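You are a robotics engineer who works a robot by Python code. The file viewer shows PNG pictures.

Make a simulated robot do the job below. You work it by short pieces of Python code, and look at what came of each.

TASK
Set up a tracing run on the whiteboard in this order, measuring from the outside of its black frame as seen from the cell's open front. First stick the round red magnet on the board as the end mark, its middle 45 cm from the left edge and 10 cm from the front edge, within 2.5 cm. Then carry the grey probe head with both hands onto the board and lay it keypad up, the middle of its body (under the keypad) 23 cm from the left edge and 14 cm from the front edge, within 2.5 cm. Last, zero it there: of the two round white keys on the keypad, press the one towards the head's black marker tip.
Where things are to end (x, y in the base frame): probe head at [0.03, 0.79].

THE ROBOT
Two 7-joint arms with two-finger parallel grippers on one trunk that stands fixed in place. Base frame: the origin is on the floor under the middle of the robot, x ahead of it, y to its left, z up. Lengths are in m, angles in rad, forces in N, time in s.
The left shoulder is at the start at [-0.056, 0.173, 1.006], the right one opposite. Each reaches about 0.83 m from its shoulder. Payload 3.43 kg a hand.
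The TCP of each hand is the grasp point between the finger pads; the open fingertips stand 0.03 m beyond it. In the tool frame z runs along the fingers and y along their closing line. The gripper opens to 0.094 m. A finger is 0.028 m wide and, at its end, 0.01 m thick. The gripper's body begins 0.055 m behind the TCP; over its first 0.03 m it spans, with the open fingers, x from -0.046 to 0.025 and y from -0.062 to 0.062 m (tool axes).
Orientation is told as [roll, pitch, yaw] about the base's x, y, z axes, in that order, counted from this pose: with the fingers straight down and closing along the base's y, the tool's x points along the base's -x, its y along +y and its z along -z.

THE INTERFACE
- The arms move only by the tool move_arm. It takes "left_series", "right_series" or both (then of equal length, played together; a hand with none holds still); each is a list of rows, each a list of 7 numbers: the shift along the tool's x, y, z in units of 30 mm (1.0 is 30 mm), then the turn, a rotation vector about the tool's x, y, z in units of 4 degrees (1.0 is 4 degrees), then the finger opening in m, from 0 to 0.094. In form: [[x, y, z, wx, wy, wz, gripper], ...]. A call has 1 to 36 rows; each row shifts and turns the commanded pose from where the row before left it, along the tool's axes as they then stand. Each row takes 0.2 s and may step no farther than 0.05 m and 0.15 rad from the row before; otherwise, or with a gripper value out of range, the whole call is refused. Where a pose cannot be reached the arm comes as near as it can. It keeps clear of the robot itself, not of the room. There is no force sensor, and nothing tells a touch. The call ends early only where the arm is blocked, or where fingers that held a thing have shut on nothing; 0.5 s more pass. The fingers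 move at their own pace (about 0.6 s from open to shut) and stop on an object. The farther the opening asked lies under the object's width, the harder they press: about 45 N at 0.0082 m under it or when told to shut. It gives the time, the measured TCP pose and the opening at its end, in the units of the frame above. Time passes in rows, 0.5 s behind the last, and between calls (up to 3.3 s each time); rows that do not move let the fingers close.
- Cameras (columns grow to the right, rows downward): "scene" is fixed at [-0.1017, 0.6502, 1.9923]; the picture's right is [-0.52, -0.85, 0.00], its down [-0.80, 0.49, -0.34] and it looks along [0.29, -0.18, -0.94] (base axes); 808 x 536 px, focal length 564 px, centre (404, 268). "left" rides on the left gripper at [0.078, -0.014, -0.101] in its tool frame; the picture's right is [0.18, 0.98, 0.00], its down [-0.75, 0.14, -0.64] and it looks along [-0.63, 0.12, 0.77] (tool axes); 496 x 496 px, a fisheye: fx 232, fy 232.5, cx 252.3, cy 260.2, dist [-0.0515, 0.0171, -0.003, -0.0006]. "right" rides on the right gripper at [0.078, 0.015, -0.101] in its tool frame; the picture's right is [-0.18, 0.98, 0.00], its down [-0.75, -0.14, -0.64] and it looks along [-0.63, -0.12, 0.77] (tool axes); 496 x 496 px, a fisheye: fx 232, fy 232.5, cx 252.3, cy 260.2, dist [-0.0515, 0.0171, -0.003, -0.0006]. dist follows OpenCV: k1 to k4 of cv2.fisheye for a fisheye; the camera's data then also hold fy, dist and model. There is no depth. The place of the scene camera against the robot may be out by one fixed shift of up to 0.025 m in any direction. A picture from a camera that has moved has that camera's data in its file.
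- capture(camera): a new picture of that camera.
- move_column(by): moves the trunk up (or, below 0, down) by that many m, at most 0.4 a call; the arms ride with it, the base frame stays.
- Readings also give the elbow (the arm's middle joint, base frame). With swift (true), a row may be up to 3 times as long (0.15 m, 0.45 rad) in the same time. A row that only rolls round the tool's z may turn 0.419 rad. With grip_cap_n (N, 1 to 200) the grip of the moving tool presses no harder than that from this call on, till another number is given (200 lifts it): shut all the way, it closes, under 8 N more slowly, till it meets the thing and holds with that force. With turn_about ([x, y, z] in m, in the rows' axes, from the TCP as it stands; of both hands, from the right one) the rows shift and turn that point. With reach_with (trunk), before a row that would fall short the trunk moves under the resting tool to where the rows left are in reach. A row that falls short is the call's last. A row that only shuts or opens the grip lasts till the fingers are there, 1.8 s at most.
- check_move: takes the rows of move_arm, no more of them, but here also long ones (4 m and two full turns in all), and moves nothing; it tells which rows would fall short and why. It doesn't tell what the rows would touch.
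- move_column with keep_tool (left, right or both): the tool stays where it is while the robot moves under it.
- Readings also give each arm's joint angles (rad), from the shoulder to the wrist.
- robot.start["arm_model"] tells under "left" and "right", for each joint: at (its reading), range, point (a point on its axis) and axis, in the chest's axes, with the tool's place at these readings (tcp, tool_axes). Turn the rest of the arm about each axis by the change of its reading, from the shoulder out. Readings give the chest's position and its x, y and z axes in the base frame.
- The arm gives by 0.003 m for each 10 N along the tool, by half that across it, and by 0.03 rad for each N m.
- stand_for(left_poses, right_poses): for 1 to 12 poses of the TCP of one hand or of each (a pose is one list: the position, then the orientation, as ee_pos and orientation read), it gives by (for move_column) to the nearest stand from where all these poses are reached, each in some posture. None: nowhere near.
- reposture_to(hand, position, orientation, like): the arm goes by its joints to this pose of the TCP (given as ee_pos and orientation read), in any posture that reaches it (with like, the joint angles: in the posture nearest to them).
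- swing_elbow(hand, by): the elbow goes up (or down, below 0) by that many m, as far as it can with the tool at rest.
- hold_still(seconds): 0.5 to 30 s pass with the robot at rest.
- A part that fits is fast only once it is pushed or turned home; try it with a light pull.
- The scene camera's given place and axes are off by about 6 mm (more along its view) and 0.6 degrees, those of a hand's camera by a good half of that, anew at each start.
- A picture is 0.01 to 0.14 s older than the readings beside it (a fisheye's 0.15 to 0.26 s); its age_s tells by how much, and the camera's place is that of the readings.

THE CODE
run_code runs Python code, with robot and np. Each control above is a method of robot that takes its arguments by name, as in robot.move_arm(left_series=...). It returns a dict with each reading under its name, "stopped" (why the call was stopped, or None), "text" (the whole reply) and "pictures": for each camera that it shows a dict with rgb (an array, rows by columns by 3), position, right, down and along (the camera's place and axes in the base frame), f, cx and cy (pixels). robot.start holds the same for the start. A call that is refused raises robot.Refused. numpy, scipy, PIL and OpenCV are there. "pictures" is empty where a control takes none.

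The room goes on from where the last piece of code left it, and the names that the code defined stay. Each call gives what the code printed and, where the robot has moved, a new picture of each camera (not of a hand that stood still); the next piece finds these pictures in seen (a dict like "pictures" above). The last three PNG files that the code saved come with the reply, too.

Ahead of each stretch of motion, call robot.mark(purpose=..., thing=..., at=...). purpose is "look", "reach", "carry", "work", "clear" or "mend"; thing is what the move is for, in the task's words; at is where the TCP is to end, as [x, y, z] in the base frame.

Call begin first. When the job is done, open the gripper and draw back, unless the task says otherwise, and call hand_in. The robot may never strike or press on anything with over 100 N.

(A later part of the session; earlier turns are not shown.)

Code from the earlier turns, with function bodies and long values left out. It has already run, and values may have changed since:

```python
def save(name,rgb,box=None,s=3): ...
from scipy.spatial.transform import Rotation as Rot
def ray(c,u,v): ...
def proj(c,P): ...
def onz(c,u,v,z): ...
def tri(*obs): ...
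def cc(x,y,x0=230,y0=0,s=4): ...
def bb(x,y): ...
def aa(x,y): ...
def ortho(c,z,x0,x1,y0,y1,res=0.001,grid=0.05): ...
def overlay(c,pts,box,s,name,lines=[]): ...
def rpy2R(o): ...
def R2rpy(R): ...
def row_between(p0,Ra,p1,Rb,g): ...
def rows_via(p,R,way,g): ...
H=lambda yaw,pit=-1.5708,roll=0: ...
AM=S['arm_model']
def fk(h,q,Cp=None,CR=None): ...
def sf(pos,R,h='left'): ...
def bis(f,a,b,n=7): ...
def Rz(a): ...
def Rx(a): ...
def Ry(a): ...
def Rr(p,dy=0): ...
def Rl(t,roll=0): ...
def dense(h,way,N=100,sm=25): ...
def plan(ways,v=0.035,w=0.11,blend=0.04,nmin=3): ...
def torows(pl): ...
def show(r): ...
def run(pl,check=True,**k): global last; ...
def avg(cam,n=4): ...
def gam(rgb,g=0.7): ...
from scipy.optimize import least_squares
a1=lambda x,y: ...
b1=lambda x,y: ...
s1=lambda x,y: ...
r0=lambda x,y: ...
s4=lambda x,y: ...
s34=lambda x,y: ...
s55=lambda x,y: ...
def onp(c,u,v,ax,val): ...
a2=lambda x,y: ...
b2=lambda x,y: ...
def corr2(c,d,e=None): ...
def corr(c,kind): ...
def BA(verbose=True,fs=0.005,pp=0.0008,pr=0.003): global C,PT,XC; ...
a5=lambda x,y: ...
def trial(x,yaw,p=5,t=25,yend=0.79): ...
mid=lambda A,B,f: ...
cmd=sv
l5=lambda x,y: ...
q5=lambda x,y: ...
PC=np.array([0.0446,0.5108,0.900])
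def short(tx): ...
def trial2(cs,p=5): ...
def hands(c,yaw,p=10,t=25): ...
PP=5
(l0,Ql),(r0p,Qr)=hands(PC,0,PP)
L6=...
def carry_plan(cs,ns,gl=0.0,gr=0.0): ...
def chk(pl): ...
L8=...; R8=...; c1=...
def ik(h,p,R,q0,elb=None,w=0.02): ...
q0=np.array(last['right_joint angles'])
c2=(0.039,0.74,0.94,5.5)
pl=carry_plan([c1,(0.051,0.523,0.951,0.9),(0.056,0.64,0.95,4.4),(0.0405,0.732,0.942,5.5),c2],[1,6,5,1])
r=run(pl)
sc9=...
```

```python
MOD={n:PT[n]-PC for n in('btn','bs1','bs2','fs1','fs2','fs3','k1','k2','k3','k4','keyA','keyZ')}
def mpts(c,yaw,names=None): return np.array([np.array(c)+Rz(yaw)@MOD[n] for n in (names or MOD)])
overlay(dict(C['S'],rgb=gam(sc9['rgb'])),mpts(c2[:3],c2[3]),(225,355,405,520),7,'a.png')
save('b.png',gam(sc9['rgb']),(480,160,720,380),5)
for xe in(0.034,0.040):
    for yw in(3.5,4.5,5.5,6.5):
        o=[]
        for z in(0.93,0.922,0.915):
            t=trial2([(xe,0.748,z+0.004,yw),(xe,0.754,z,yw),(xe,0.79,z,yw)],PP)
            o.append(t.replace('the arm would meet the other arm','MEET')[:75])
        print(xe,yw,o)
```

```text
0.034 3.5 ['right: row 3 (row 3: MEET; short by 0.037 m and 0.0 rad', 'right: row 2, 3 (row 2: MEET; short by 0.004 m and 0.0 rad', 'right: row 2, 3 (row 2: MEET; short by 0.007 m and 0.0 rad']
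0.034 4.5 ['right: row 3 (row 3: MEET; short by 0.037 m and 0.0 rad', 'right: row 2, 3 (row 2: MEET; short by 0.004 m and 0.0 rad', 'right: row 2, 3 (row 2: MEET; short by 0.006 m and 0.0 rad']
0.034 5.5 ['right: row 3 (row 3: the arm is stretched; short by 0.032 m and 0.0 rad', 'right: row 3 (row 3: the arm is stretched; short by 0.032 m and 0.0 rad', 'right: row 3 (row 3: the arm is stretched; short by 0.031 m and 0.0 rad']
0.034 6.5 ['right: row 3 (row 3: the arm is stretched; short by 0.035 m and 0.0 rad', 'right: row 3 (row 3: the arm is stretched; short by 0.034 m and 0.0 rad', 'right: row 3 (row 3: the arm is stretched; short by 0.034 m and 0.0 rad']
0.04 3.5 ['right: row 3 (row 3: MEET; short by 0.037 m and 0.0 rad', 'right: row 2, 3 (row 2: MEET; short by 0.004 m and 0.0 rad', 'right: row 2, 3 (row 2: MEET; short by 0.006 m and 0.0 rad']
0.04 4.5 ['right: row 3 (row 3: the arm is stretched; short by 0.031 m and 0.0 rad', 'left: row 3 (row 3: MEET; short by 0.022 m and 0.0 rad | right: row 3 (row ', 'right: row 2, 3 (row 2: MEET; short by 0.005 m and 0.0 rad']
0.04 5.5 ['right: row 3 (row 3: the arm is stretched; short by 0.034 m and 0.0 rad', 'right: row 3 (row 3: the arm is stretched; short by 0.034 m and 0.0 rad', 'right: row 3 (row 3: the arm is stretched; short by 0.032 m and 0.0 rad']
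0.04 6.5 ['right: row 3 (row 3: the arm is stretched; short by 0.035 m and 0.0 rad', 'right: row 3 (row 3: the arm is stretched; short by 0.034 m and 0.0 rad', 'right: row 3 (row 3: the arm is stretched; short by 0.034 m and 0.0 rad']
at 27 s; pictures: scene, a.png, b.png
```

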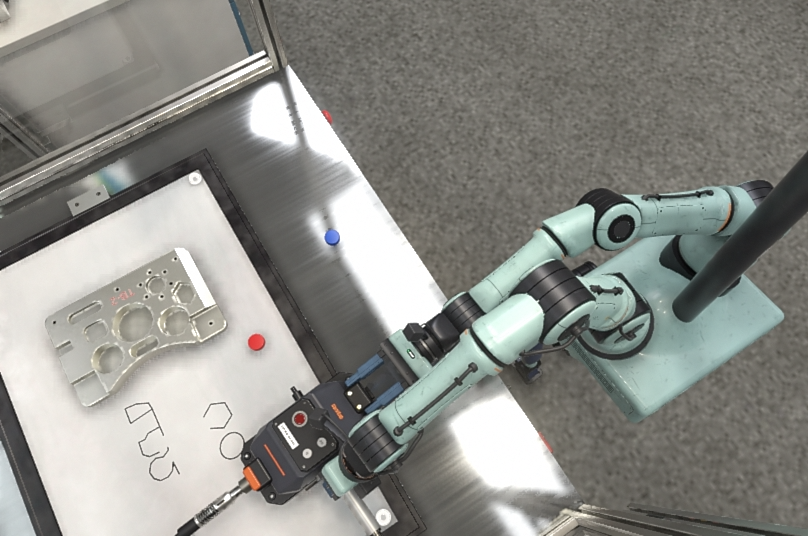

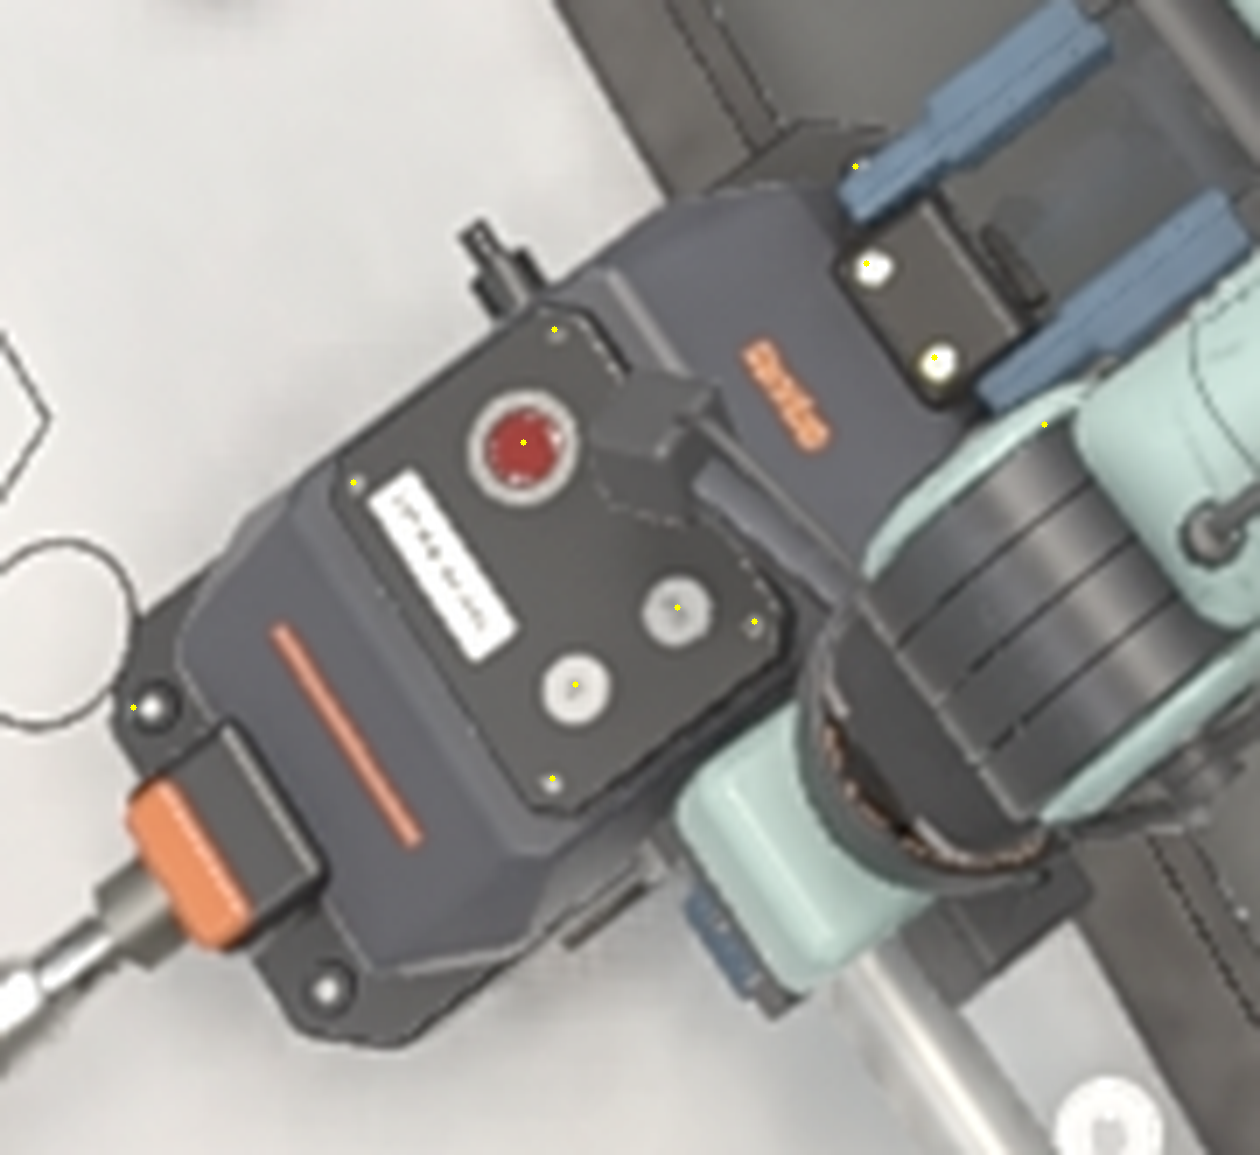

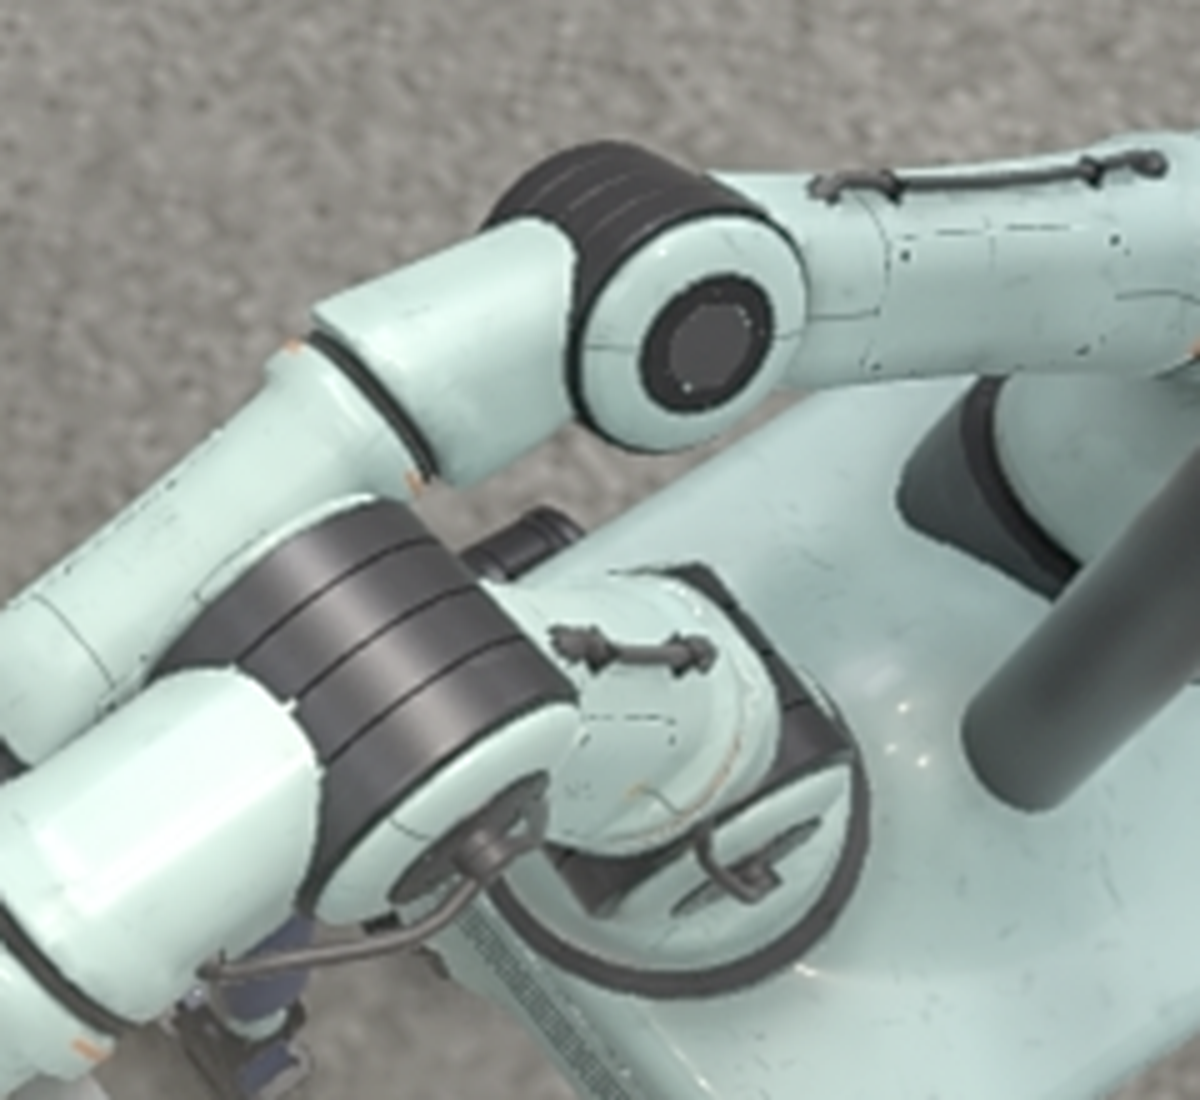

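```python
c3=(0.035,0.7575,0.9135,5.5)
pl=carry_plan([c2,(0.037,0.749,0.934,5.5),(0.035,0.7565,0.925,5.5),(0.035,0.7575,0.917,5.5),c3],[2,2,2,2])
robot.mark(purpose='carry',thing='grey probe head',at=pl['left'][-1][0].tolist())
r=run(pl)
if r:
    L10=avg('left');R10=avg('right');r10=last;sc10=avg('scene')
    overlay(dict(C['S'],rgb=gam(sc10['rgb'])),mpts(c3[:3],c3[3]),(225,355,405,520),7,'a.png')
    save('b.png',gam(sc10['rgb']),(480,160,720,380),4)
```

```text
t 30.0 stopped None
left [-0.0555  0.7454  0.9703] err mm [-1.7 -1.   3.4] rot err deg [ 0.55  0.11 -0.25] grip 0.0253 q [1.274, 0.232, -0.403, 1.475, 0.353, 0.684, 1.435] elbow [-0.0016, 0.3772, 1.2484]
right [0.0461 0.6298 0.9737] err mm [-1.6  1.6  2.4] rot err deg [ 0.54  0.04 -0.18] grip 0.048 q [-1.154, 1.677, 0.682, 0.637, 2.016, 0.14, 0.148] elbow [0.0563, 0.1305, 1.0345]
chest [-0.086, 0.0018, 1.0101] [0.99, -0.0001, -0.1411]
at 30 s; pictures: scene, right, left, a.png, b.png
```

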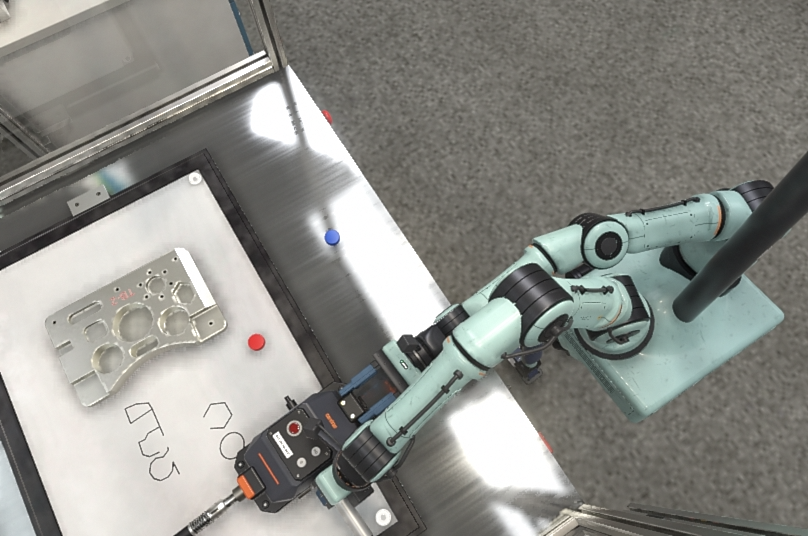

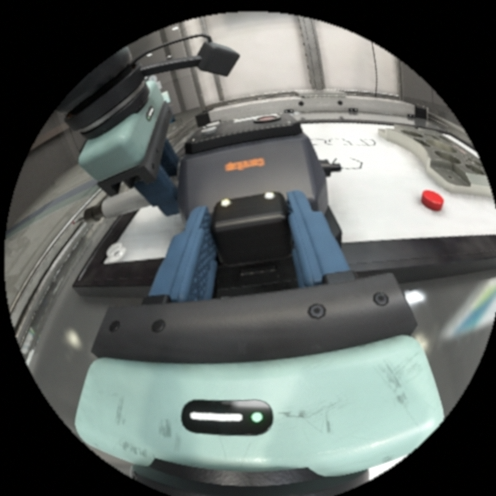

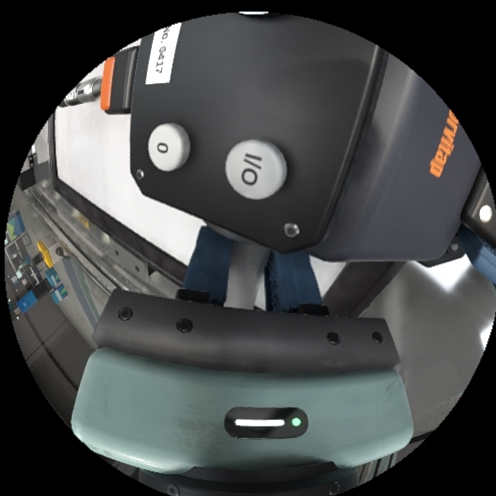

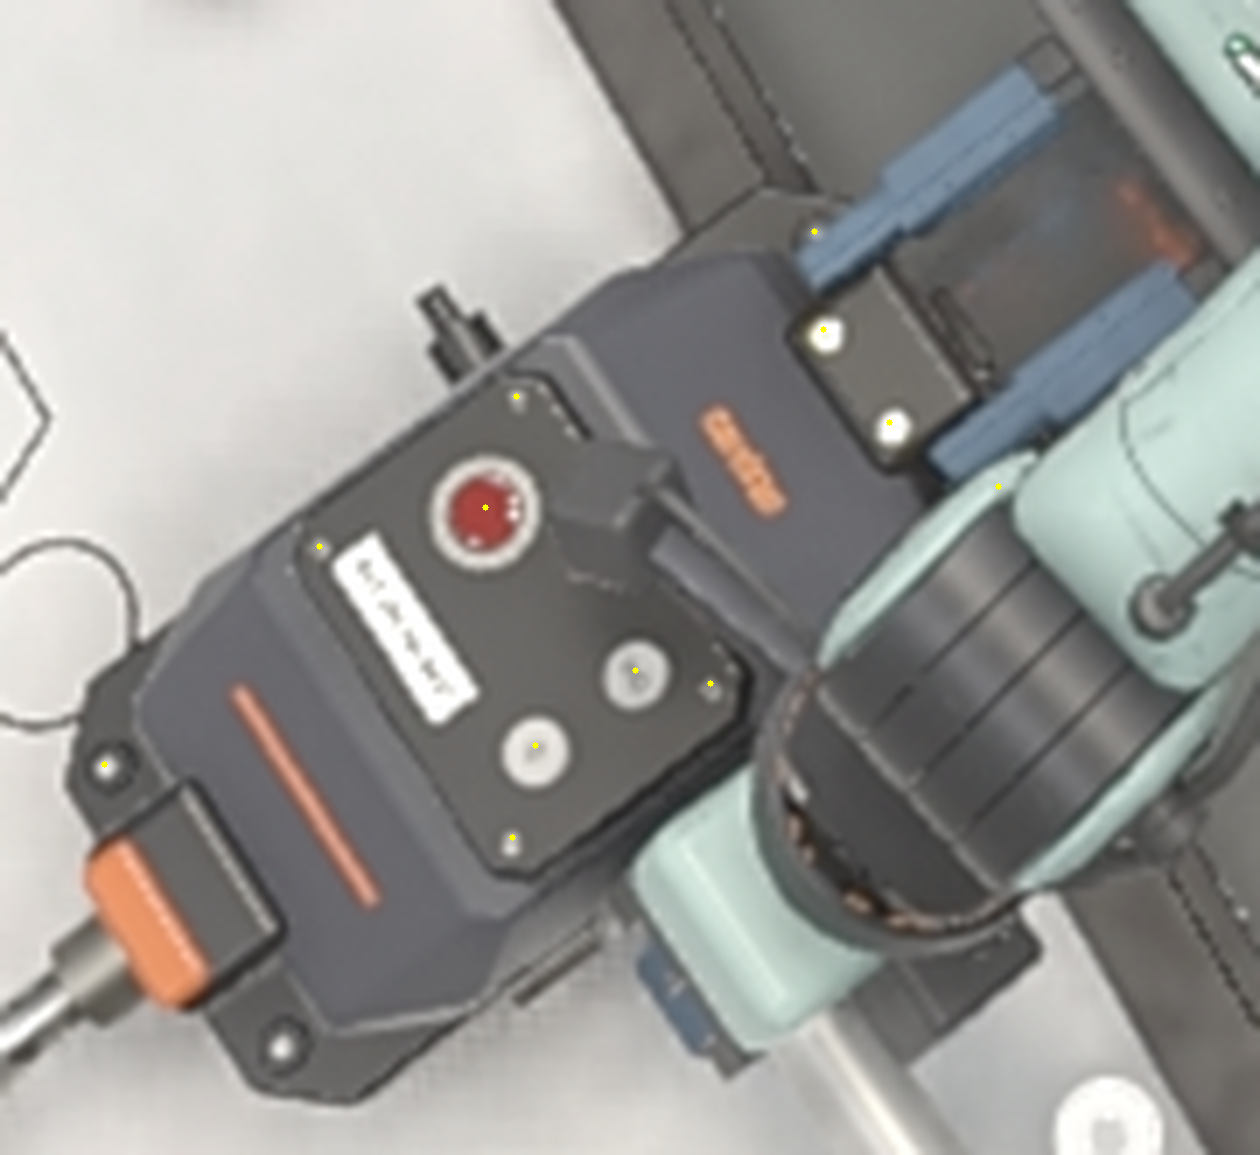

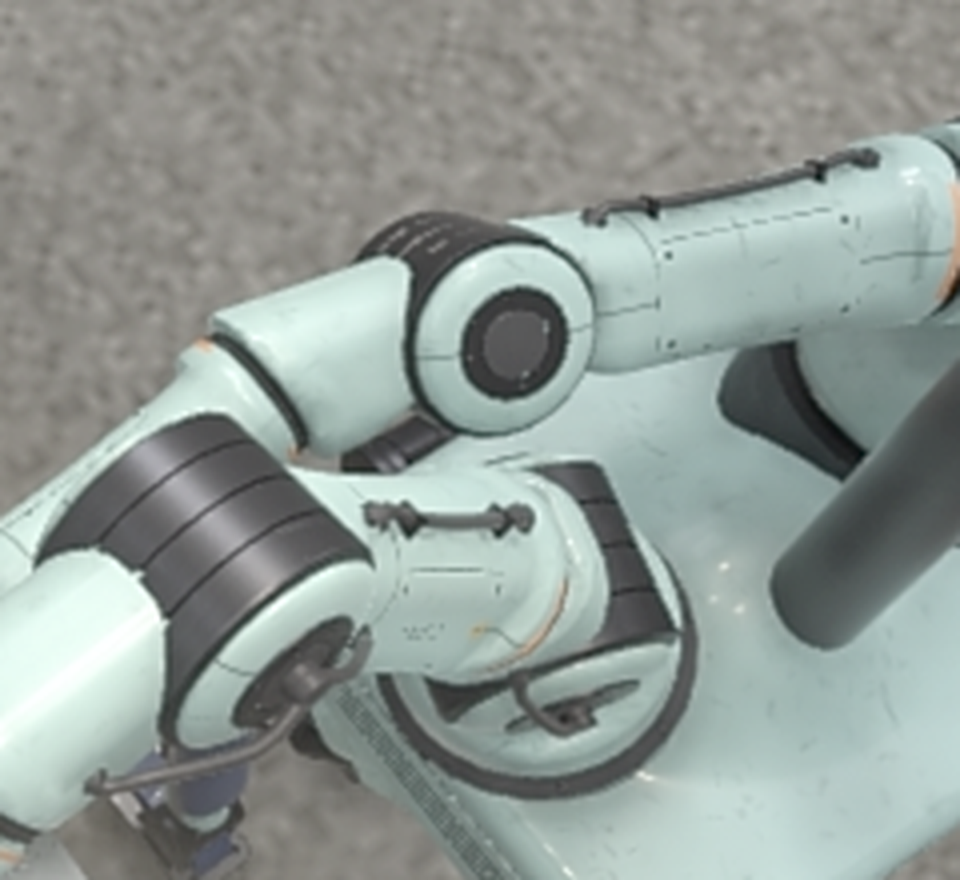

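```python
pl0,QL=cmd['left'][:2];pr0,QR=cmd['right'][:2]
pl0=pl0+[-0.0005,0,0.0035];pr0=pr0+[-0.0005,0,0.002]
d=Rz(4)@np.array([0,1.,0])
robot.mark(purpose='carry',thing='grey probe head',at=(pl0+0.029*d).tolist())
steps=[0.002,0.006,0.010,0.014,0.019,0.024,0.0275,0.029]
plB={'left':[(pl0+s*d,QL,0.0) for s in steps],'right':[(pr0,QR,0.045 if s<0.015 else 0.06) for s in steps]}
t=chk(plB);print(t)
if 'every' in t:
    r=run({'right':[(pr0,QR,0.045)]},check=False,grip_cap_n=3)
    if not r['stopped']: r=run(plB)
    L11=avg('left');R11=avg('right');r11=last;sc11=avg('scene')
    overlay(dict(C['S'],rgb=gam(sc11['rgb'])),mpts((0.032,0.786,0.9135),5.5),(215,365,395,530),7,'a.png')
```

```text
every row is in reach
t 31.0 stopped None
left [-0.0555  0.7452  0.9702] err mm [-1.7 -1.2  3.3] rot err deg [ 0.54  0.22 -0.31] grip 0.0253 q [1.272, 0.232, -0.403, 1.473, 0.349, 0.686, 1.436] elbow [-0.0016, 0.3772, 1.2484]
right [0.046  0.6293 0.9738] err mm [-1.2  1.1  0.5] rot err deg [-0.03 -0.01 -0.24] grip 0.0479 q [-1.157, 1.669, 0.665, 0.644, 2.047, 0.136, 0.138] elbow [0.0561, 0.1304, 1.0349]
chest [-0.0859, 0.0017, 1.01] [0.99, -0.0001, -0.1412]
t 32.9 stopped None
left [-0.0575  0.774   0.9707] err mm [-1.1 -1.3  0.3] rot err deg [ 0.11  0.41 -0.31] grip 0.0253 q [1.262, 0.337, -0.476, 1.307, 0.424, 0.778, 1.405] elbow [0.0016, 0.4014, 1.2271]
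right [0.0453 0.6282 0.9736] err mm [-1.9 -0.   0.3] rot err deg [0.14 0.04 0.1 ] grip 0.06 q [-1.154, 1.672, 0.677, 0.648, 2.028, 0.14, 0.145] elbow [0.0606, 0.1298, 1.0372]
chest [-0.0858, 0.0018, 1.0105] [0.9901, -0.0001, -0.1407]
at 33 s; pictures: scene, right, left, a.png
```

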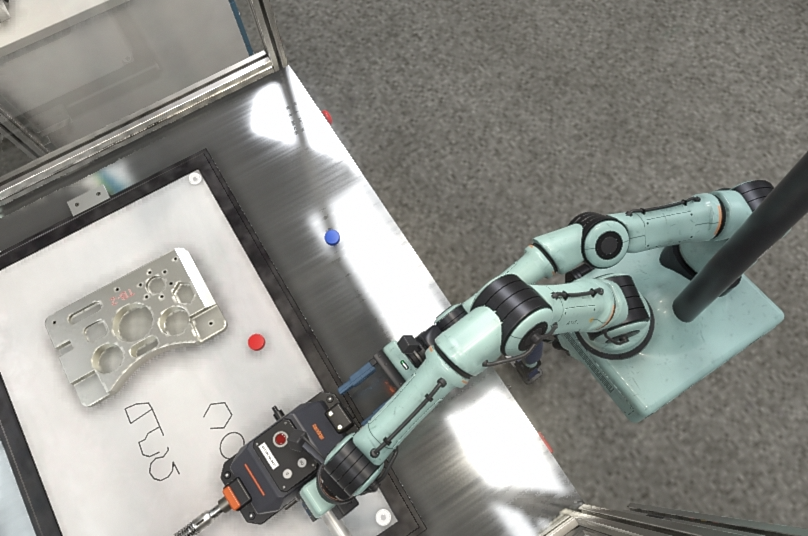

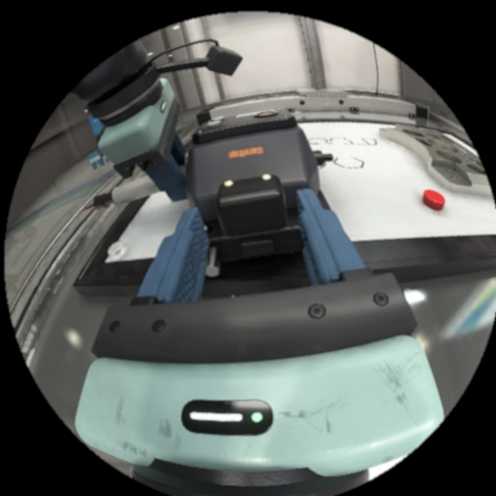

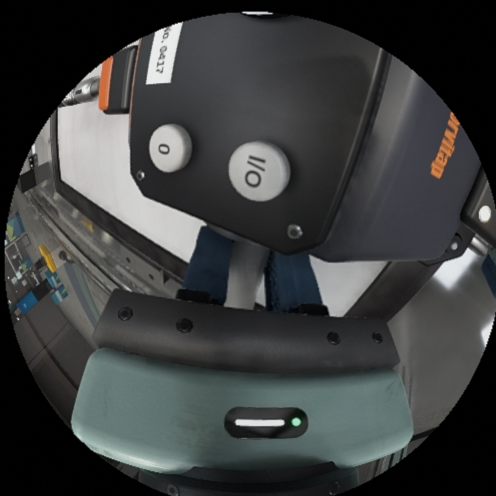

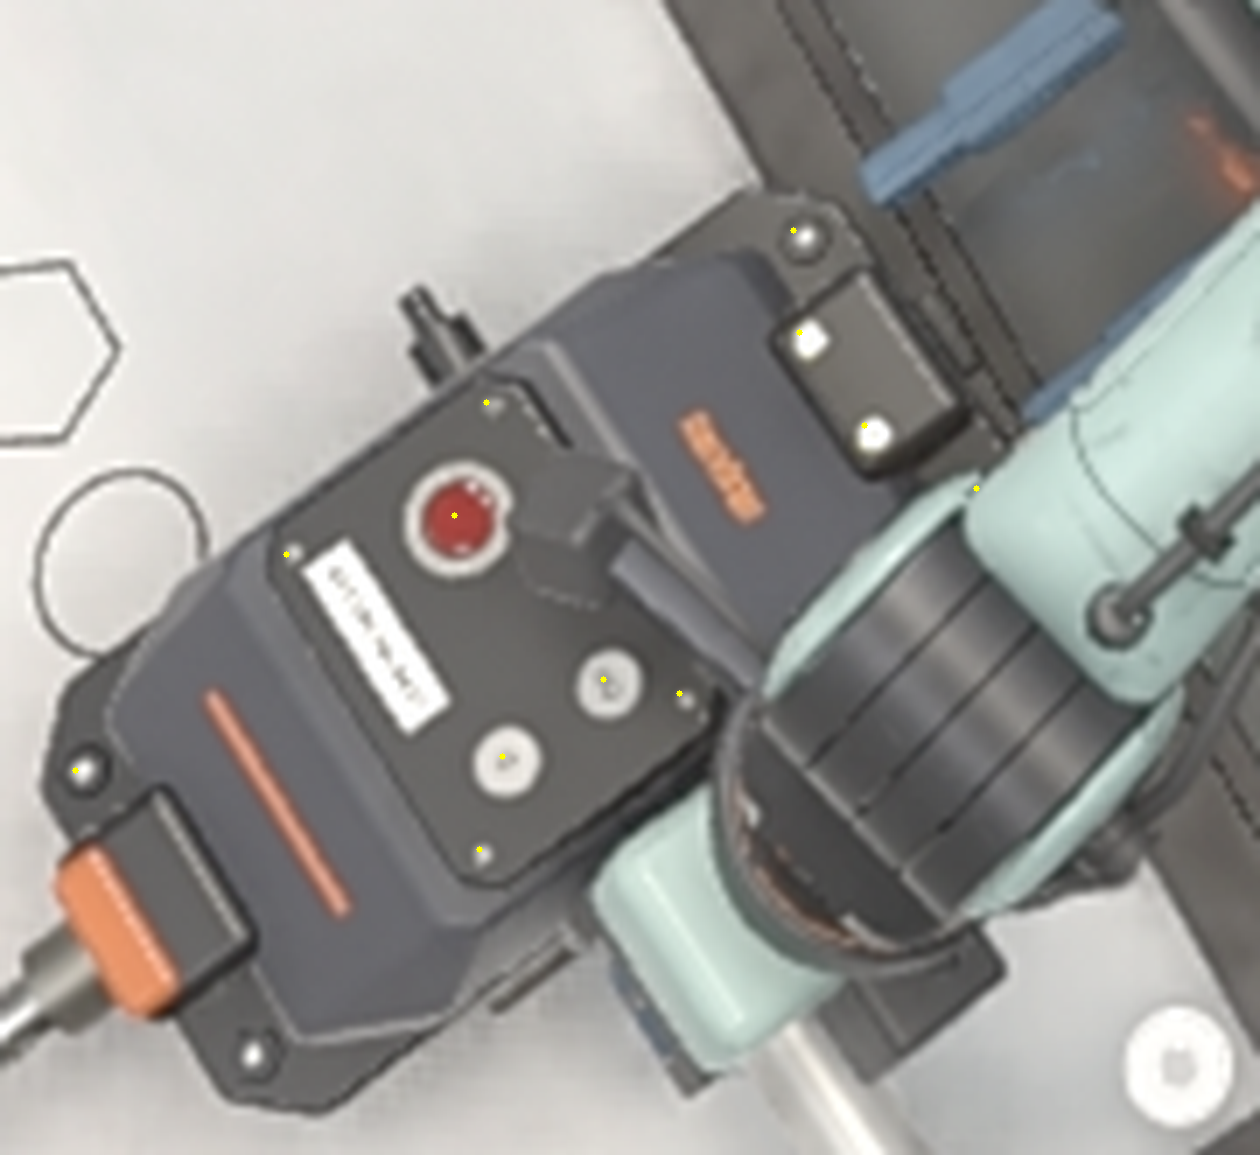

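```python
s11=lambda x,y:cc(x,y,215,365,7)
ob={'btn':(459,519),'bs1':(809,340),'bs2':(873,434),'fs1':(804,236),'fs2':(85,772),'k1':(493,404),'k2':(293,553),'k3':(686,699),'k4':(483,854),'keyA':(608,684),'keyZ':(507,762)}
def fitpose(views,z=None):
    def f(x):
        zz=x[2] if z is None else z
        return np.concatenate([(proj(c,mpts((x[0],x[1],zz),x[3],list(o)))-np.array(list(o.values()))).ravel() for c,o in views]+[[(x[2]-0.914)*10]])
    s=least_squares(f,[0.03,0.785,0.914,5],x_scale=[.01,.01,.01,1]);return s.x,np.abs(s.fun).max()
X,e=fitpose([(C['S'],{k:s11(*v) for k,v in ob.items()})],0.914);print(X,e)
KZ=mpts(X[:3],X[3],['keyZ'])[0];print(KZ)
pl0,QL=cmd['left'][:2];pr0,QR=cmd['right'][:2]
QK=Rz(5.3)@Rl(20,180)
TK=KZ-QK@np.array([0,0.008,0.03]);print(TK)
sv={h:list(v) for h,v in cmd.items()}
upL=pl0-QL[:,2]*0.06;bkR=pr0-QR[:,2]*0.05+[0.008,0,0.005]
plA={'left':[(pl0,QL,0.048)]+[(pl0+(upL-pl0)*f,QL,0.048) for f in(0.15,0.55,1)],'right':[(pr0,QR,0.06)]+[(pr0+(bkR-pr0)*f,QR,0.06) for f in(0.15,0.55,1)]}
cmd['left']=[upL,QL,0.048];cmd['right']=[bkR,QR,0.06]
endR=np.array([0.20,0.34,1.08]);QE=Rz(-15)@Rr(25)
plB=plan({'left':[(pl0+[0.008,-0.025,0.112],mid(QL,QK,.5),0.01),(TK+[-0.005,-0.004,0.04],QK,0.0),(TK+[0,0,0.014],QK,0.0)],
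 'right':[(bkR+(endR-bkR)*0.4,mid(QR,QE,.4),0.075),(bkR+(endR-bkR)*0.8,mid(QR,QE,.8),0.09),(endR,QE,0.094)]},blend=0.02)
cmd=sv
t=chk({h:plA[h]+plB[h] for h in plA});print(t)
if 'every' in t:
    robot.mark(purpose='clear',thing='grey probe head',at=upL.tolist())
    r=run(plA,check=False,grip_cap_n=200)
    if not r['stopped']:
        robot.mark(purpose='reach',thing='round white key towards the marker tip',at=TK.tolist())
        r=run(plB)
    L12=avg('left');R12=avg('right');r12=last;sc12=avg('scene')
    save('a.png',gam(L12['rgb']),(130,80,400,320),5.5)
    save('b.png',gam(R12['rgb']),(60,60,300,240),6)
    save('c.png',gam(sc12['rgb']),(215,365,395,530),7)
```

```text
[0.0302 0.785  0.914  4.9446] 0.6569019072292122
[0.0013 0.7945 1.0173]
[0.0015 0.7917 1.0482]
every row is in reach
t 34.6 stopped None
left [-0.0548  0.7489  1.0241] err mm [-0.9 -1.2 -0.7] rot err deg [-0.25  0.03  0.09] grip 0.0482 q [1.208, 0.211, -0.515, 1.335, 0.342, 0.867, 1.463] elbow [0.0004, 0.3739, 1.2569]
right [0.0566 0.5773 0.983 ] err mm [-3.4 -1.4  0.3] rot err deg [ 0.2   0.04 -0.18] grip 0.06 q [-1.115, 1.393, 0.391, 1.117, 2.519, 0.389, -0.086] elbow [0.0902, 0.0987, 1.1108]
chest [-0.0858, 0.0016, 1.0105] [0.9901, 0.0, -0.1407]
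t 37.4 stopped None
left [0.0001 0.7917 1.0631] err mm [-1.4 -0.   0.9] rot err deg [ 0.01 -0.11  0.35] grip 0.0 q [1.267, 0.469, -0.518, 0.716, 0.393, 1.306, 1.627] elbow [0.0077, 0.4292, 1.1969]
right [0.199  0.3396 1.0801] err mm [-1.  -0.4  0.1] rot err deg [ 0.09 -0.02  0.26] grip 0.0921 q [-1.204, 0.534, -0.11, 1.873, 2.477, 0.141, 0.367] elbow [0.0609, -0.0933, 1.2966]
chest [-0.0859, 0.0014, 1.0103] [0.99, 0.0, -0.1408]
at 37 s; pictures: scene, right, left, a.png, b.png, c.png
```

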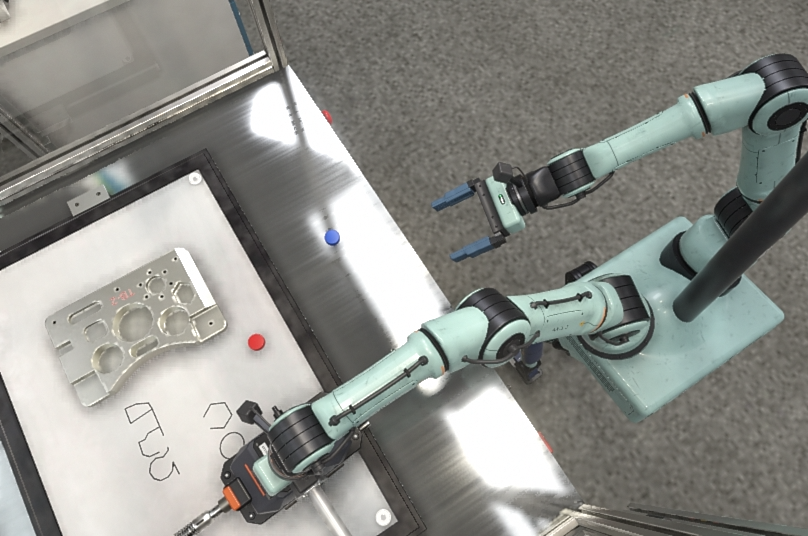

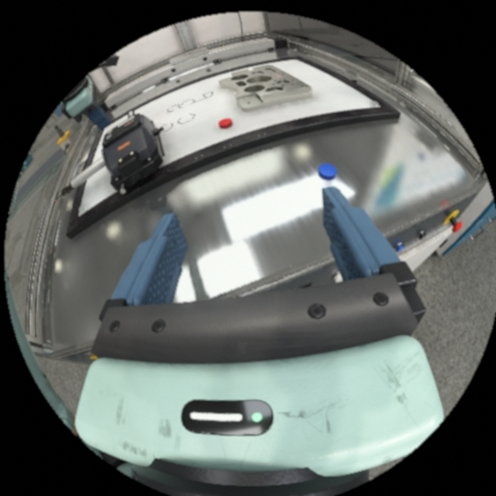

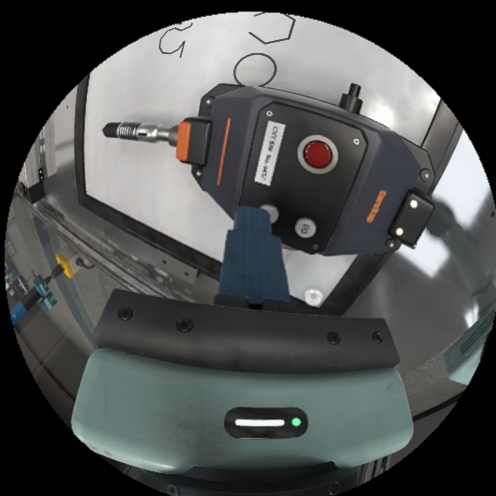

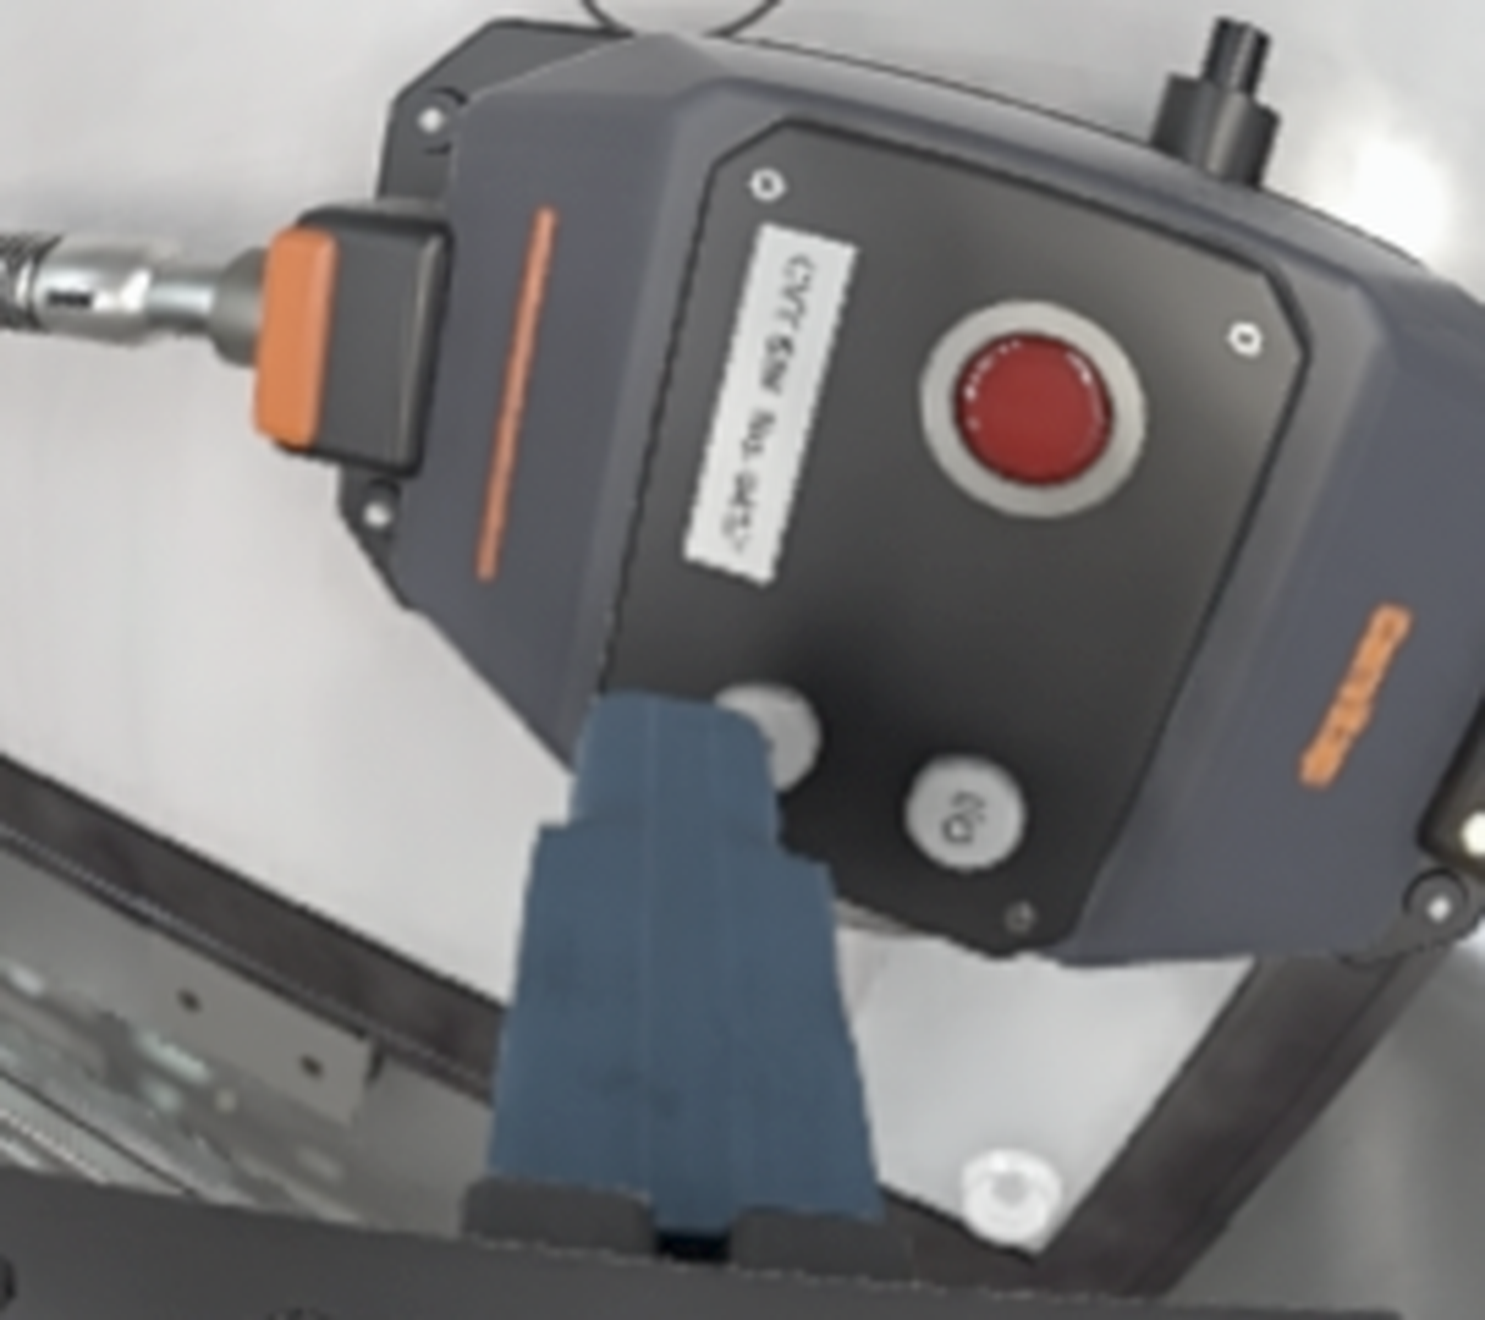

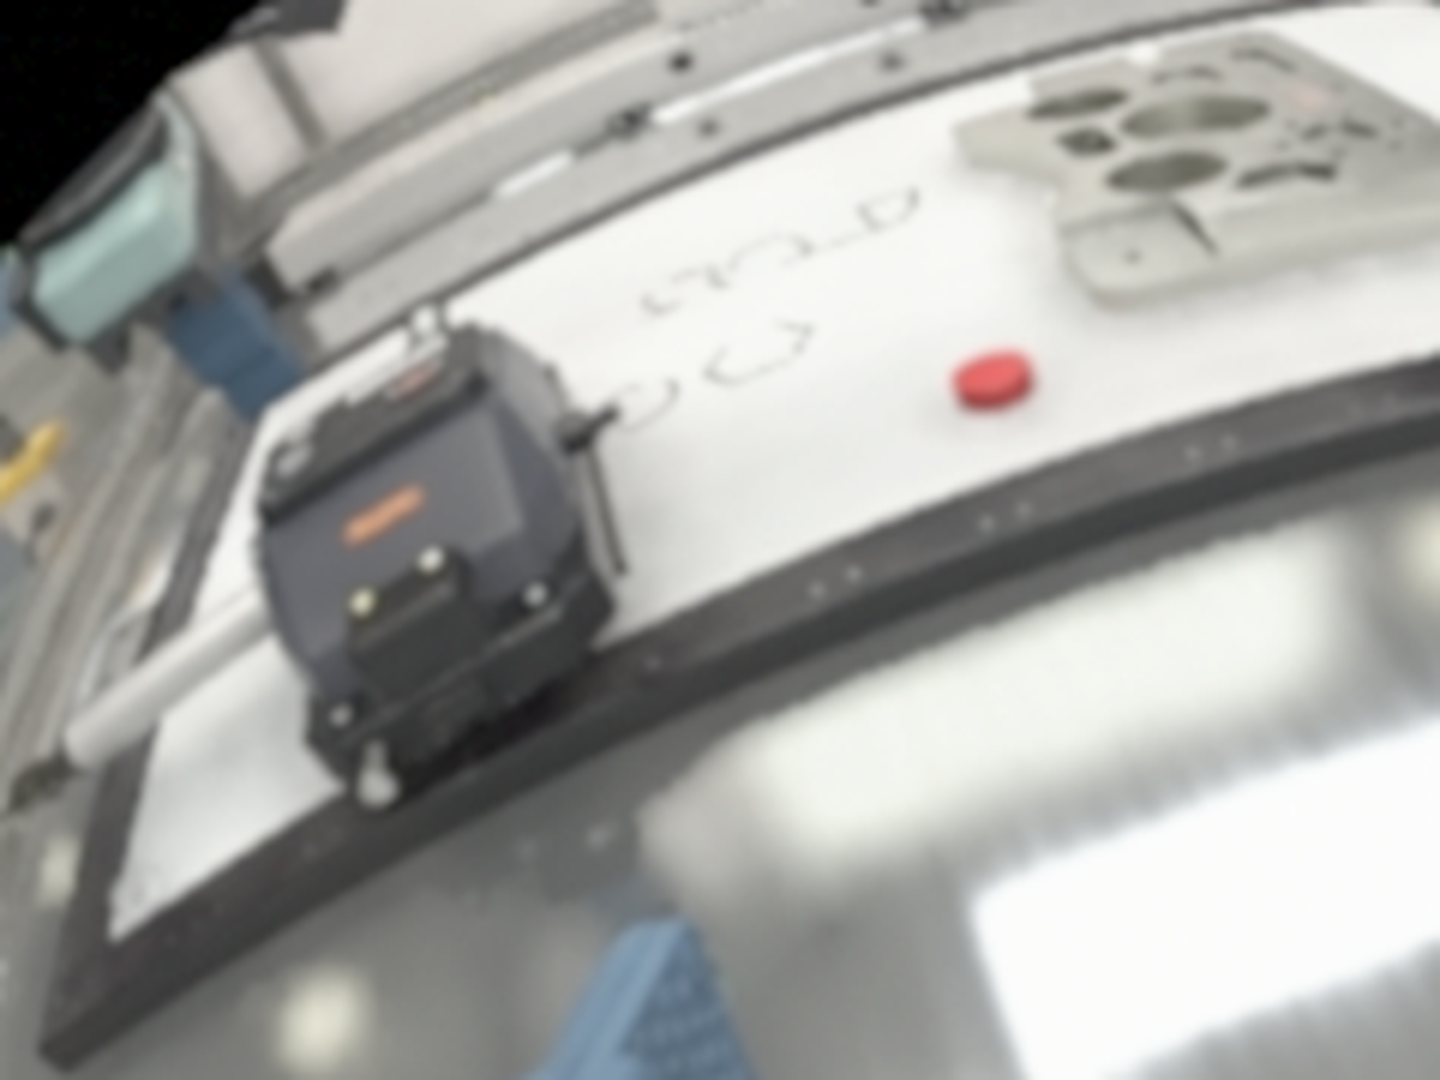

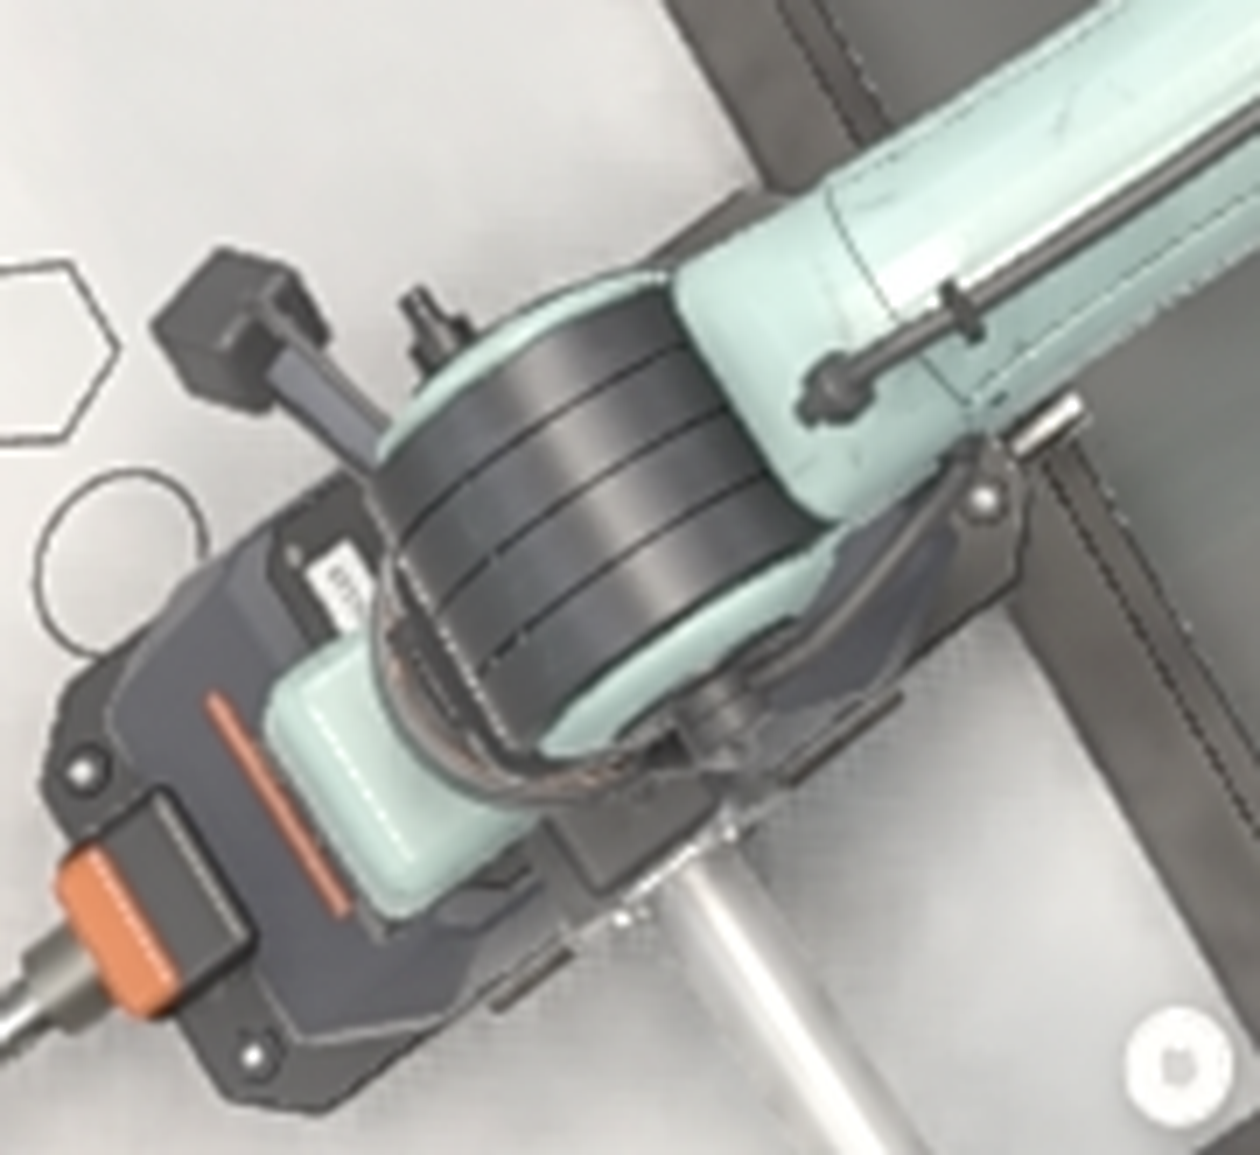

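```python
l12=lambda x,y:cc(x,y,130,80,5.5)
ob2={k:l12(*v) for k,v in {'btn':(1033,409),'k1':(1245,338),'k2':(767,184),'k3':(1020,916),'keyA':(965,817),'fs2':(431,119),'fs3':(1438,906)}.items()}
cl=corr(L12,'left')
X2,e=fitpose([(cl,ob2)]);print(X2,e,mpts(X2[:3],X2[3],['keyZ','keyA']))
# key size from the close view at the grasp
c6=corr(L6,'left');l6=lambda x,y:cc(x,y,60,0,3.6)
X6,e=fitpose([(c6,{'keyZ':l6(361,533),'keyA':l6(701,614),'k3':l6(849,839),'k4':l6(276,632)})]);print(X6,e)
kz=mpts(X6[:3],X6[3],['keyZ'])[0]
a=onz(c6,*l6(392,439),kz[2]-.001);b=onz(c6,*l6(378,622),kz[2]-.001);print('dia',np.linalg.norm(a-b),kz)
print('foot',onp(c6,*l6(466,525),1,kz[1]-np.linalg.norm(a-b)/2))
pT=np.array(r12['left_ee_pos']);RT=rpy2R(r12['left_orientation'])
for uv in((650,695),(735,712),(765,735),(775,790)):
    o,d=ray(cl,*l12(*uv));ot=RT.T@(o-pT);dt=RT.T@d;q=ot+dt*(0.014-ot[0])/dt[0];print(q,pT+RT@q)
print('corner',onz(cl,*l12(1040,1257),0.9163))
```

```text
[0.0315 0.7864 0.9138 4.9754] 0.8358150670194959 [[0.0025 0.7959 1.0171]
 [0.0048 0.7682 1.0168]]
[0.0459 0.5105 0.9008 0.1353] 0.9278592777239112
dia 0.014863857575926422 [0.0178 0.5224 1.0041]
foot [0.0187 0.5149 1.0009]
[ 0.014  -0.0036  0.03  ] [0.0127 0.8067 1.0362]
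[0.014  0.006  0.0293] [0.0137 0.7974 1.0335]
[0.014  0.0092 0.025 ] [0.0141 0.793  1.0365]
[0.014  0.0096 0.0133] [0.0145 0.7887 1.0473]
corner [-0.1562  0.6871  0.9163]
at 37 s; pictures: none, as the robot has not moved
```

```python
pk=cmd['left'][0].copy();pk[:2]=[0.002,0.7922]
P=lambda z:np.array([pk[0],pk[1],z])
robot.mark(purpose='work',thing='round white key towards the marker tip',at=P(1.041).tolist())
r=run({'left':[(P(z),QK,0.0) for z in(1.057,1.051,1.047,1.0435,1.041)]})
L13=avg('left');R13=avg('right');r13=last
save('a.png',np.hstack([gam(L12['rgb'],.55)[170:270,210:340],gam(L13['rgb'],.55)[170:270,210:340]]),None,6)
save('b.png',np.hstack([gam(R12['rgb'],.6)[95:165,75:165],gam(R13['rgb'],.6)[95:165,75:165]]),None,8)
```

```text
t 38.6 stopped None
left [0.0026 0.7915 1.0461] err mm [ 0.6 -0.7  5.1] rot err deg [ 0.41 -0.08  0.41] grip 0.0 q [1.234, 0.45, -0.52, 0.815, 0.379, 1.223, 1.618] elbow [0.0095, 0.4231, 1.2002]
right [0.1993 0.3392 1.0804] err mm [-0.7 -0.8  0.4] rot err deg [ 0.14 -0.04  0.15] grip 0.0921 q [-1.204, 0.536, -0.108, 1.873, 2.477, 0.141, 0.367] elbow [0.0609, -0.0933, 1.2966]
chest [-0.0865, -0.0006, 1.0102] [0.99, 0.0001, -0.1409]
at 39 s; pictures: scene, left, a.png, b.png
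```

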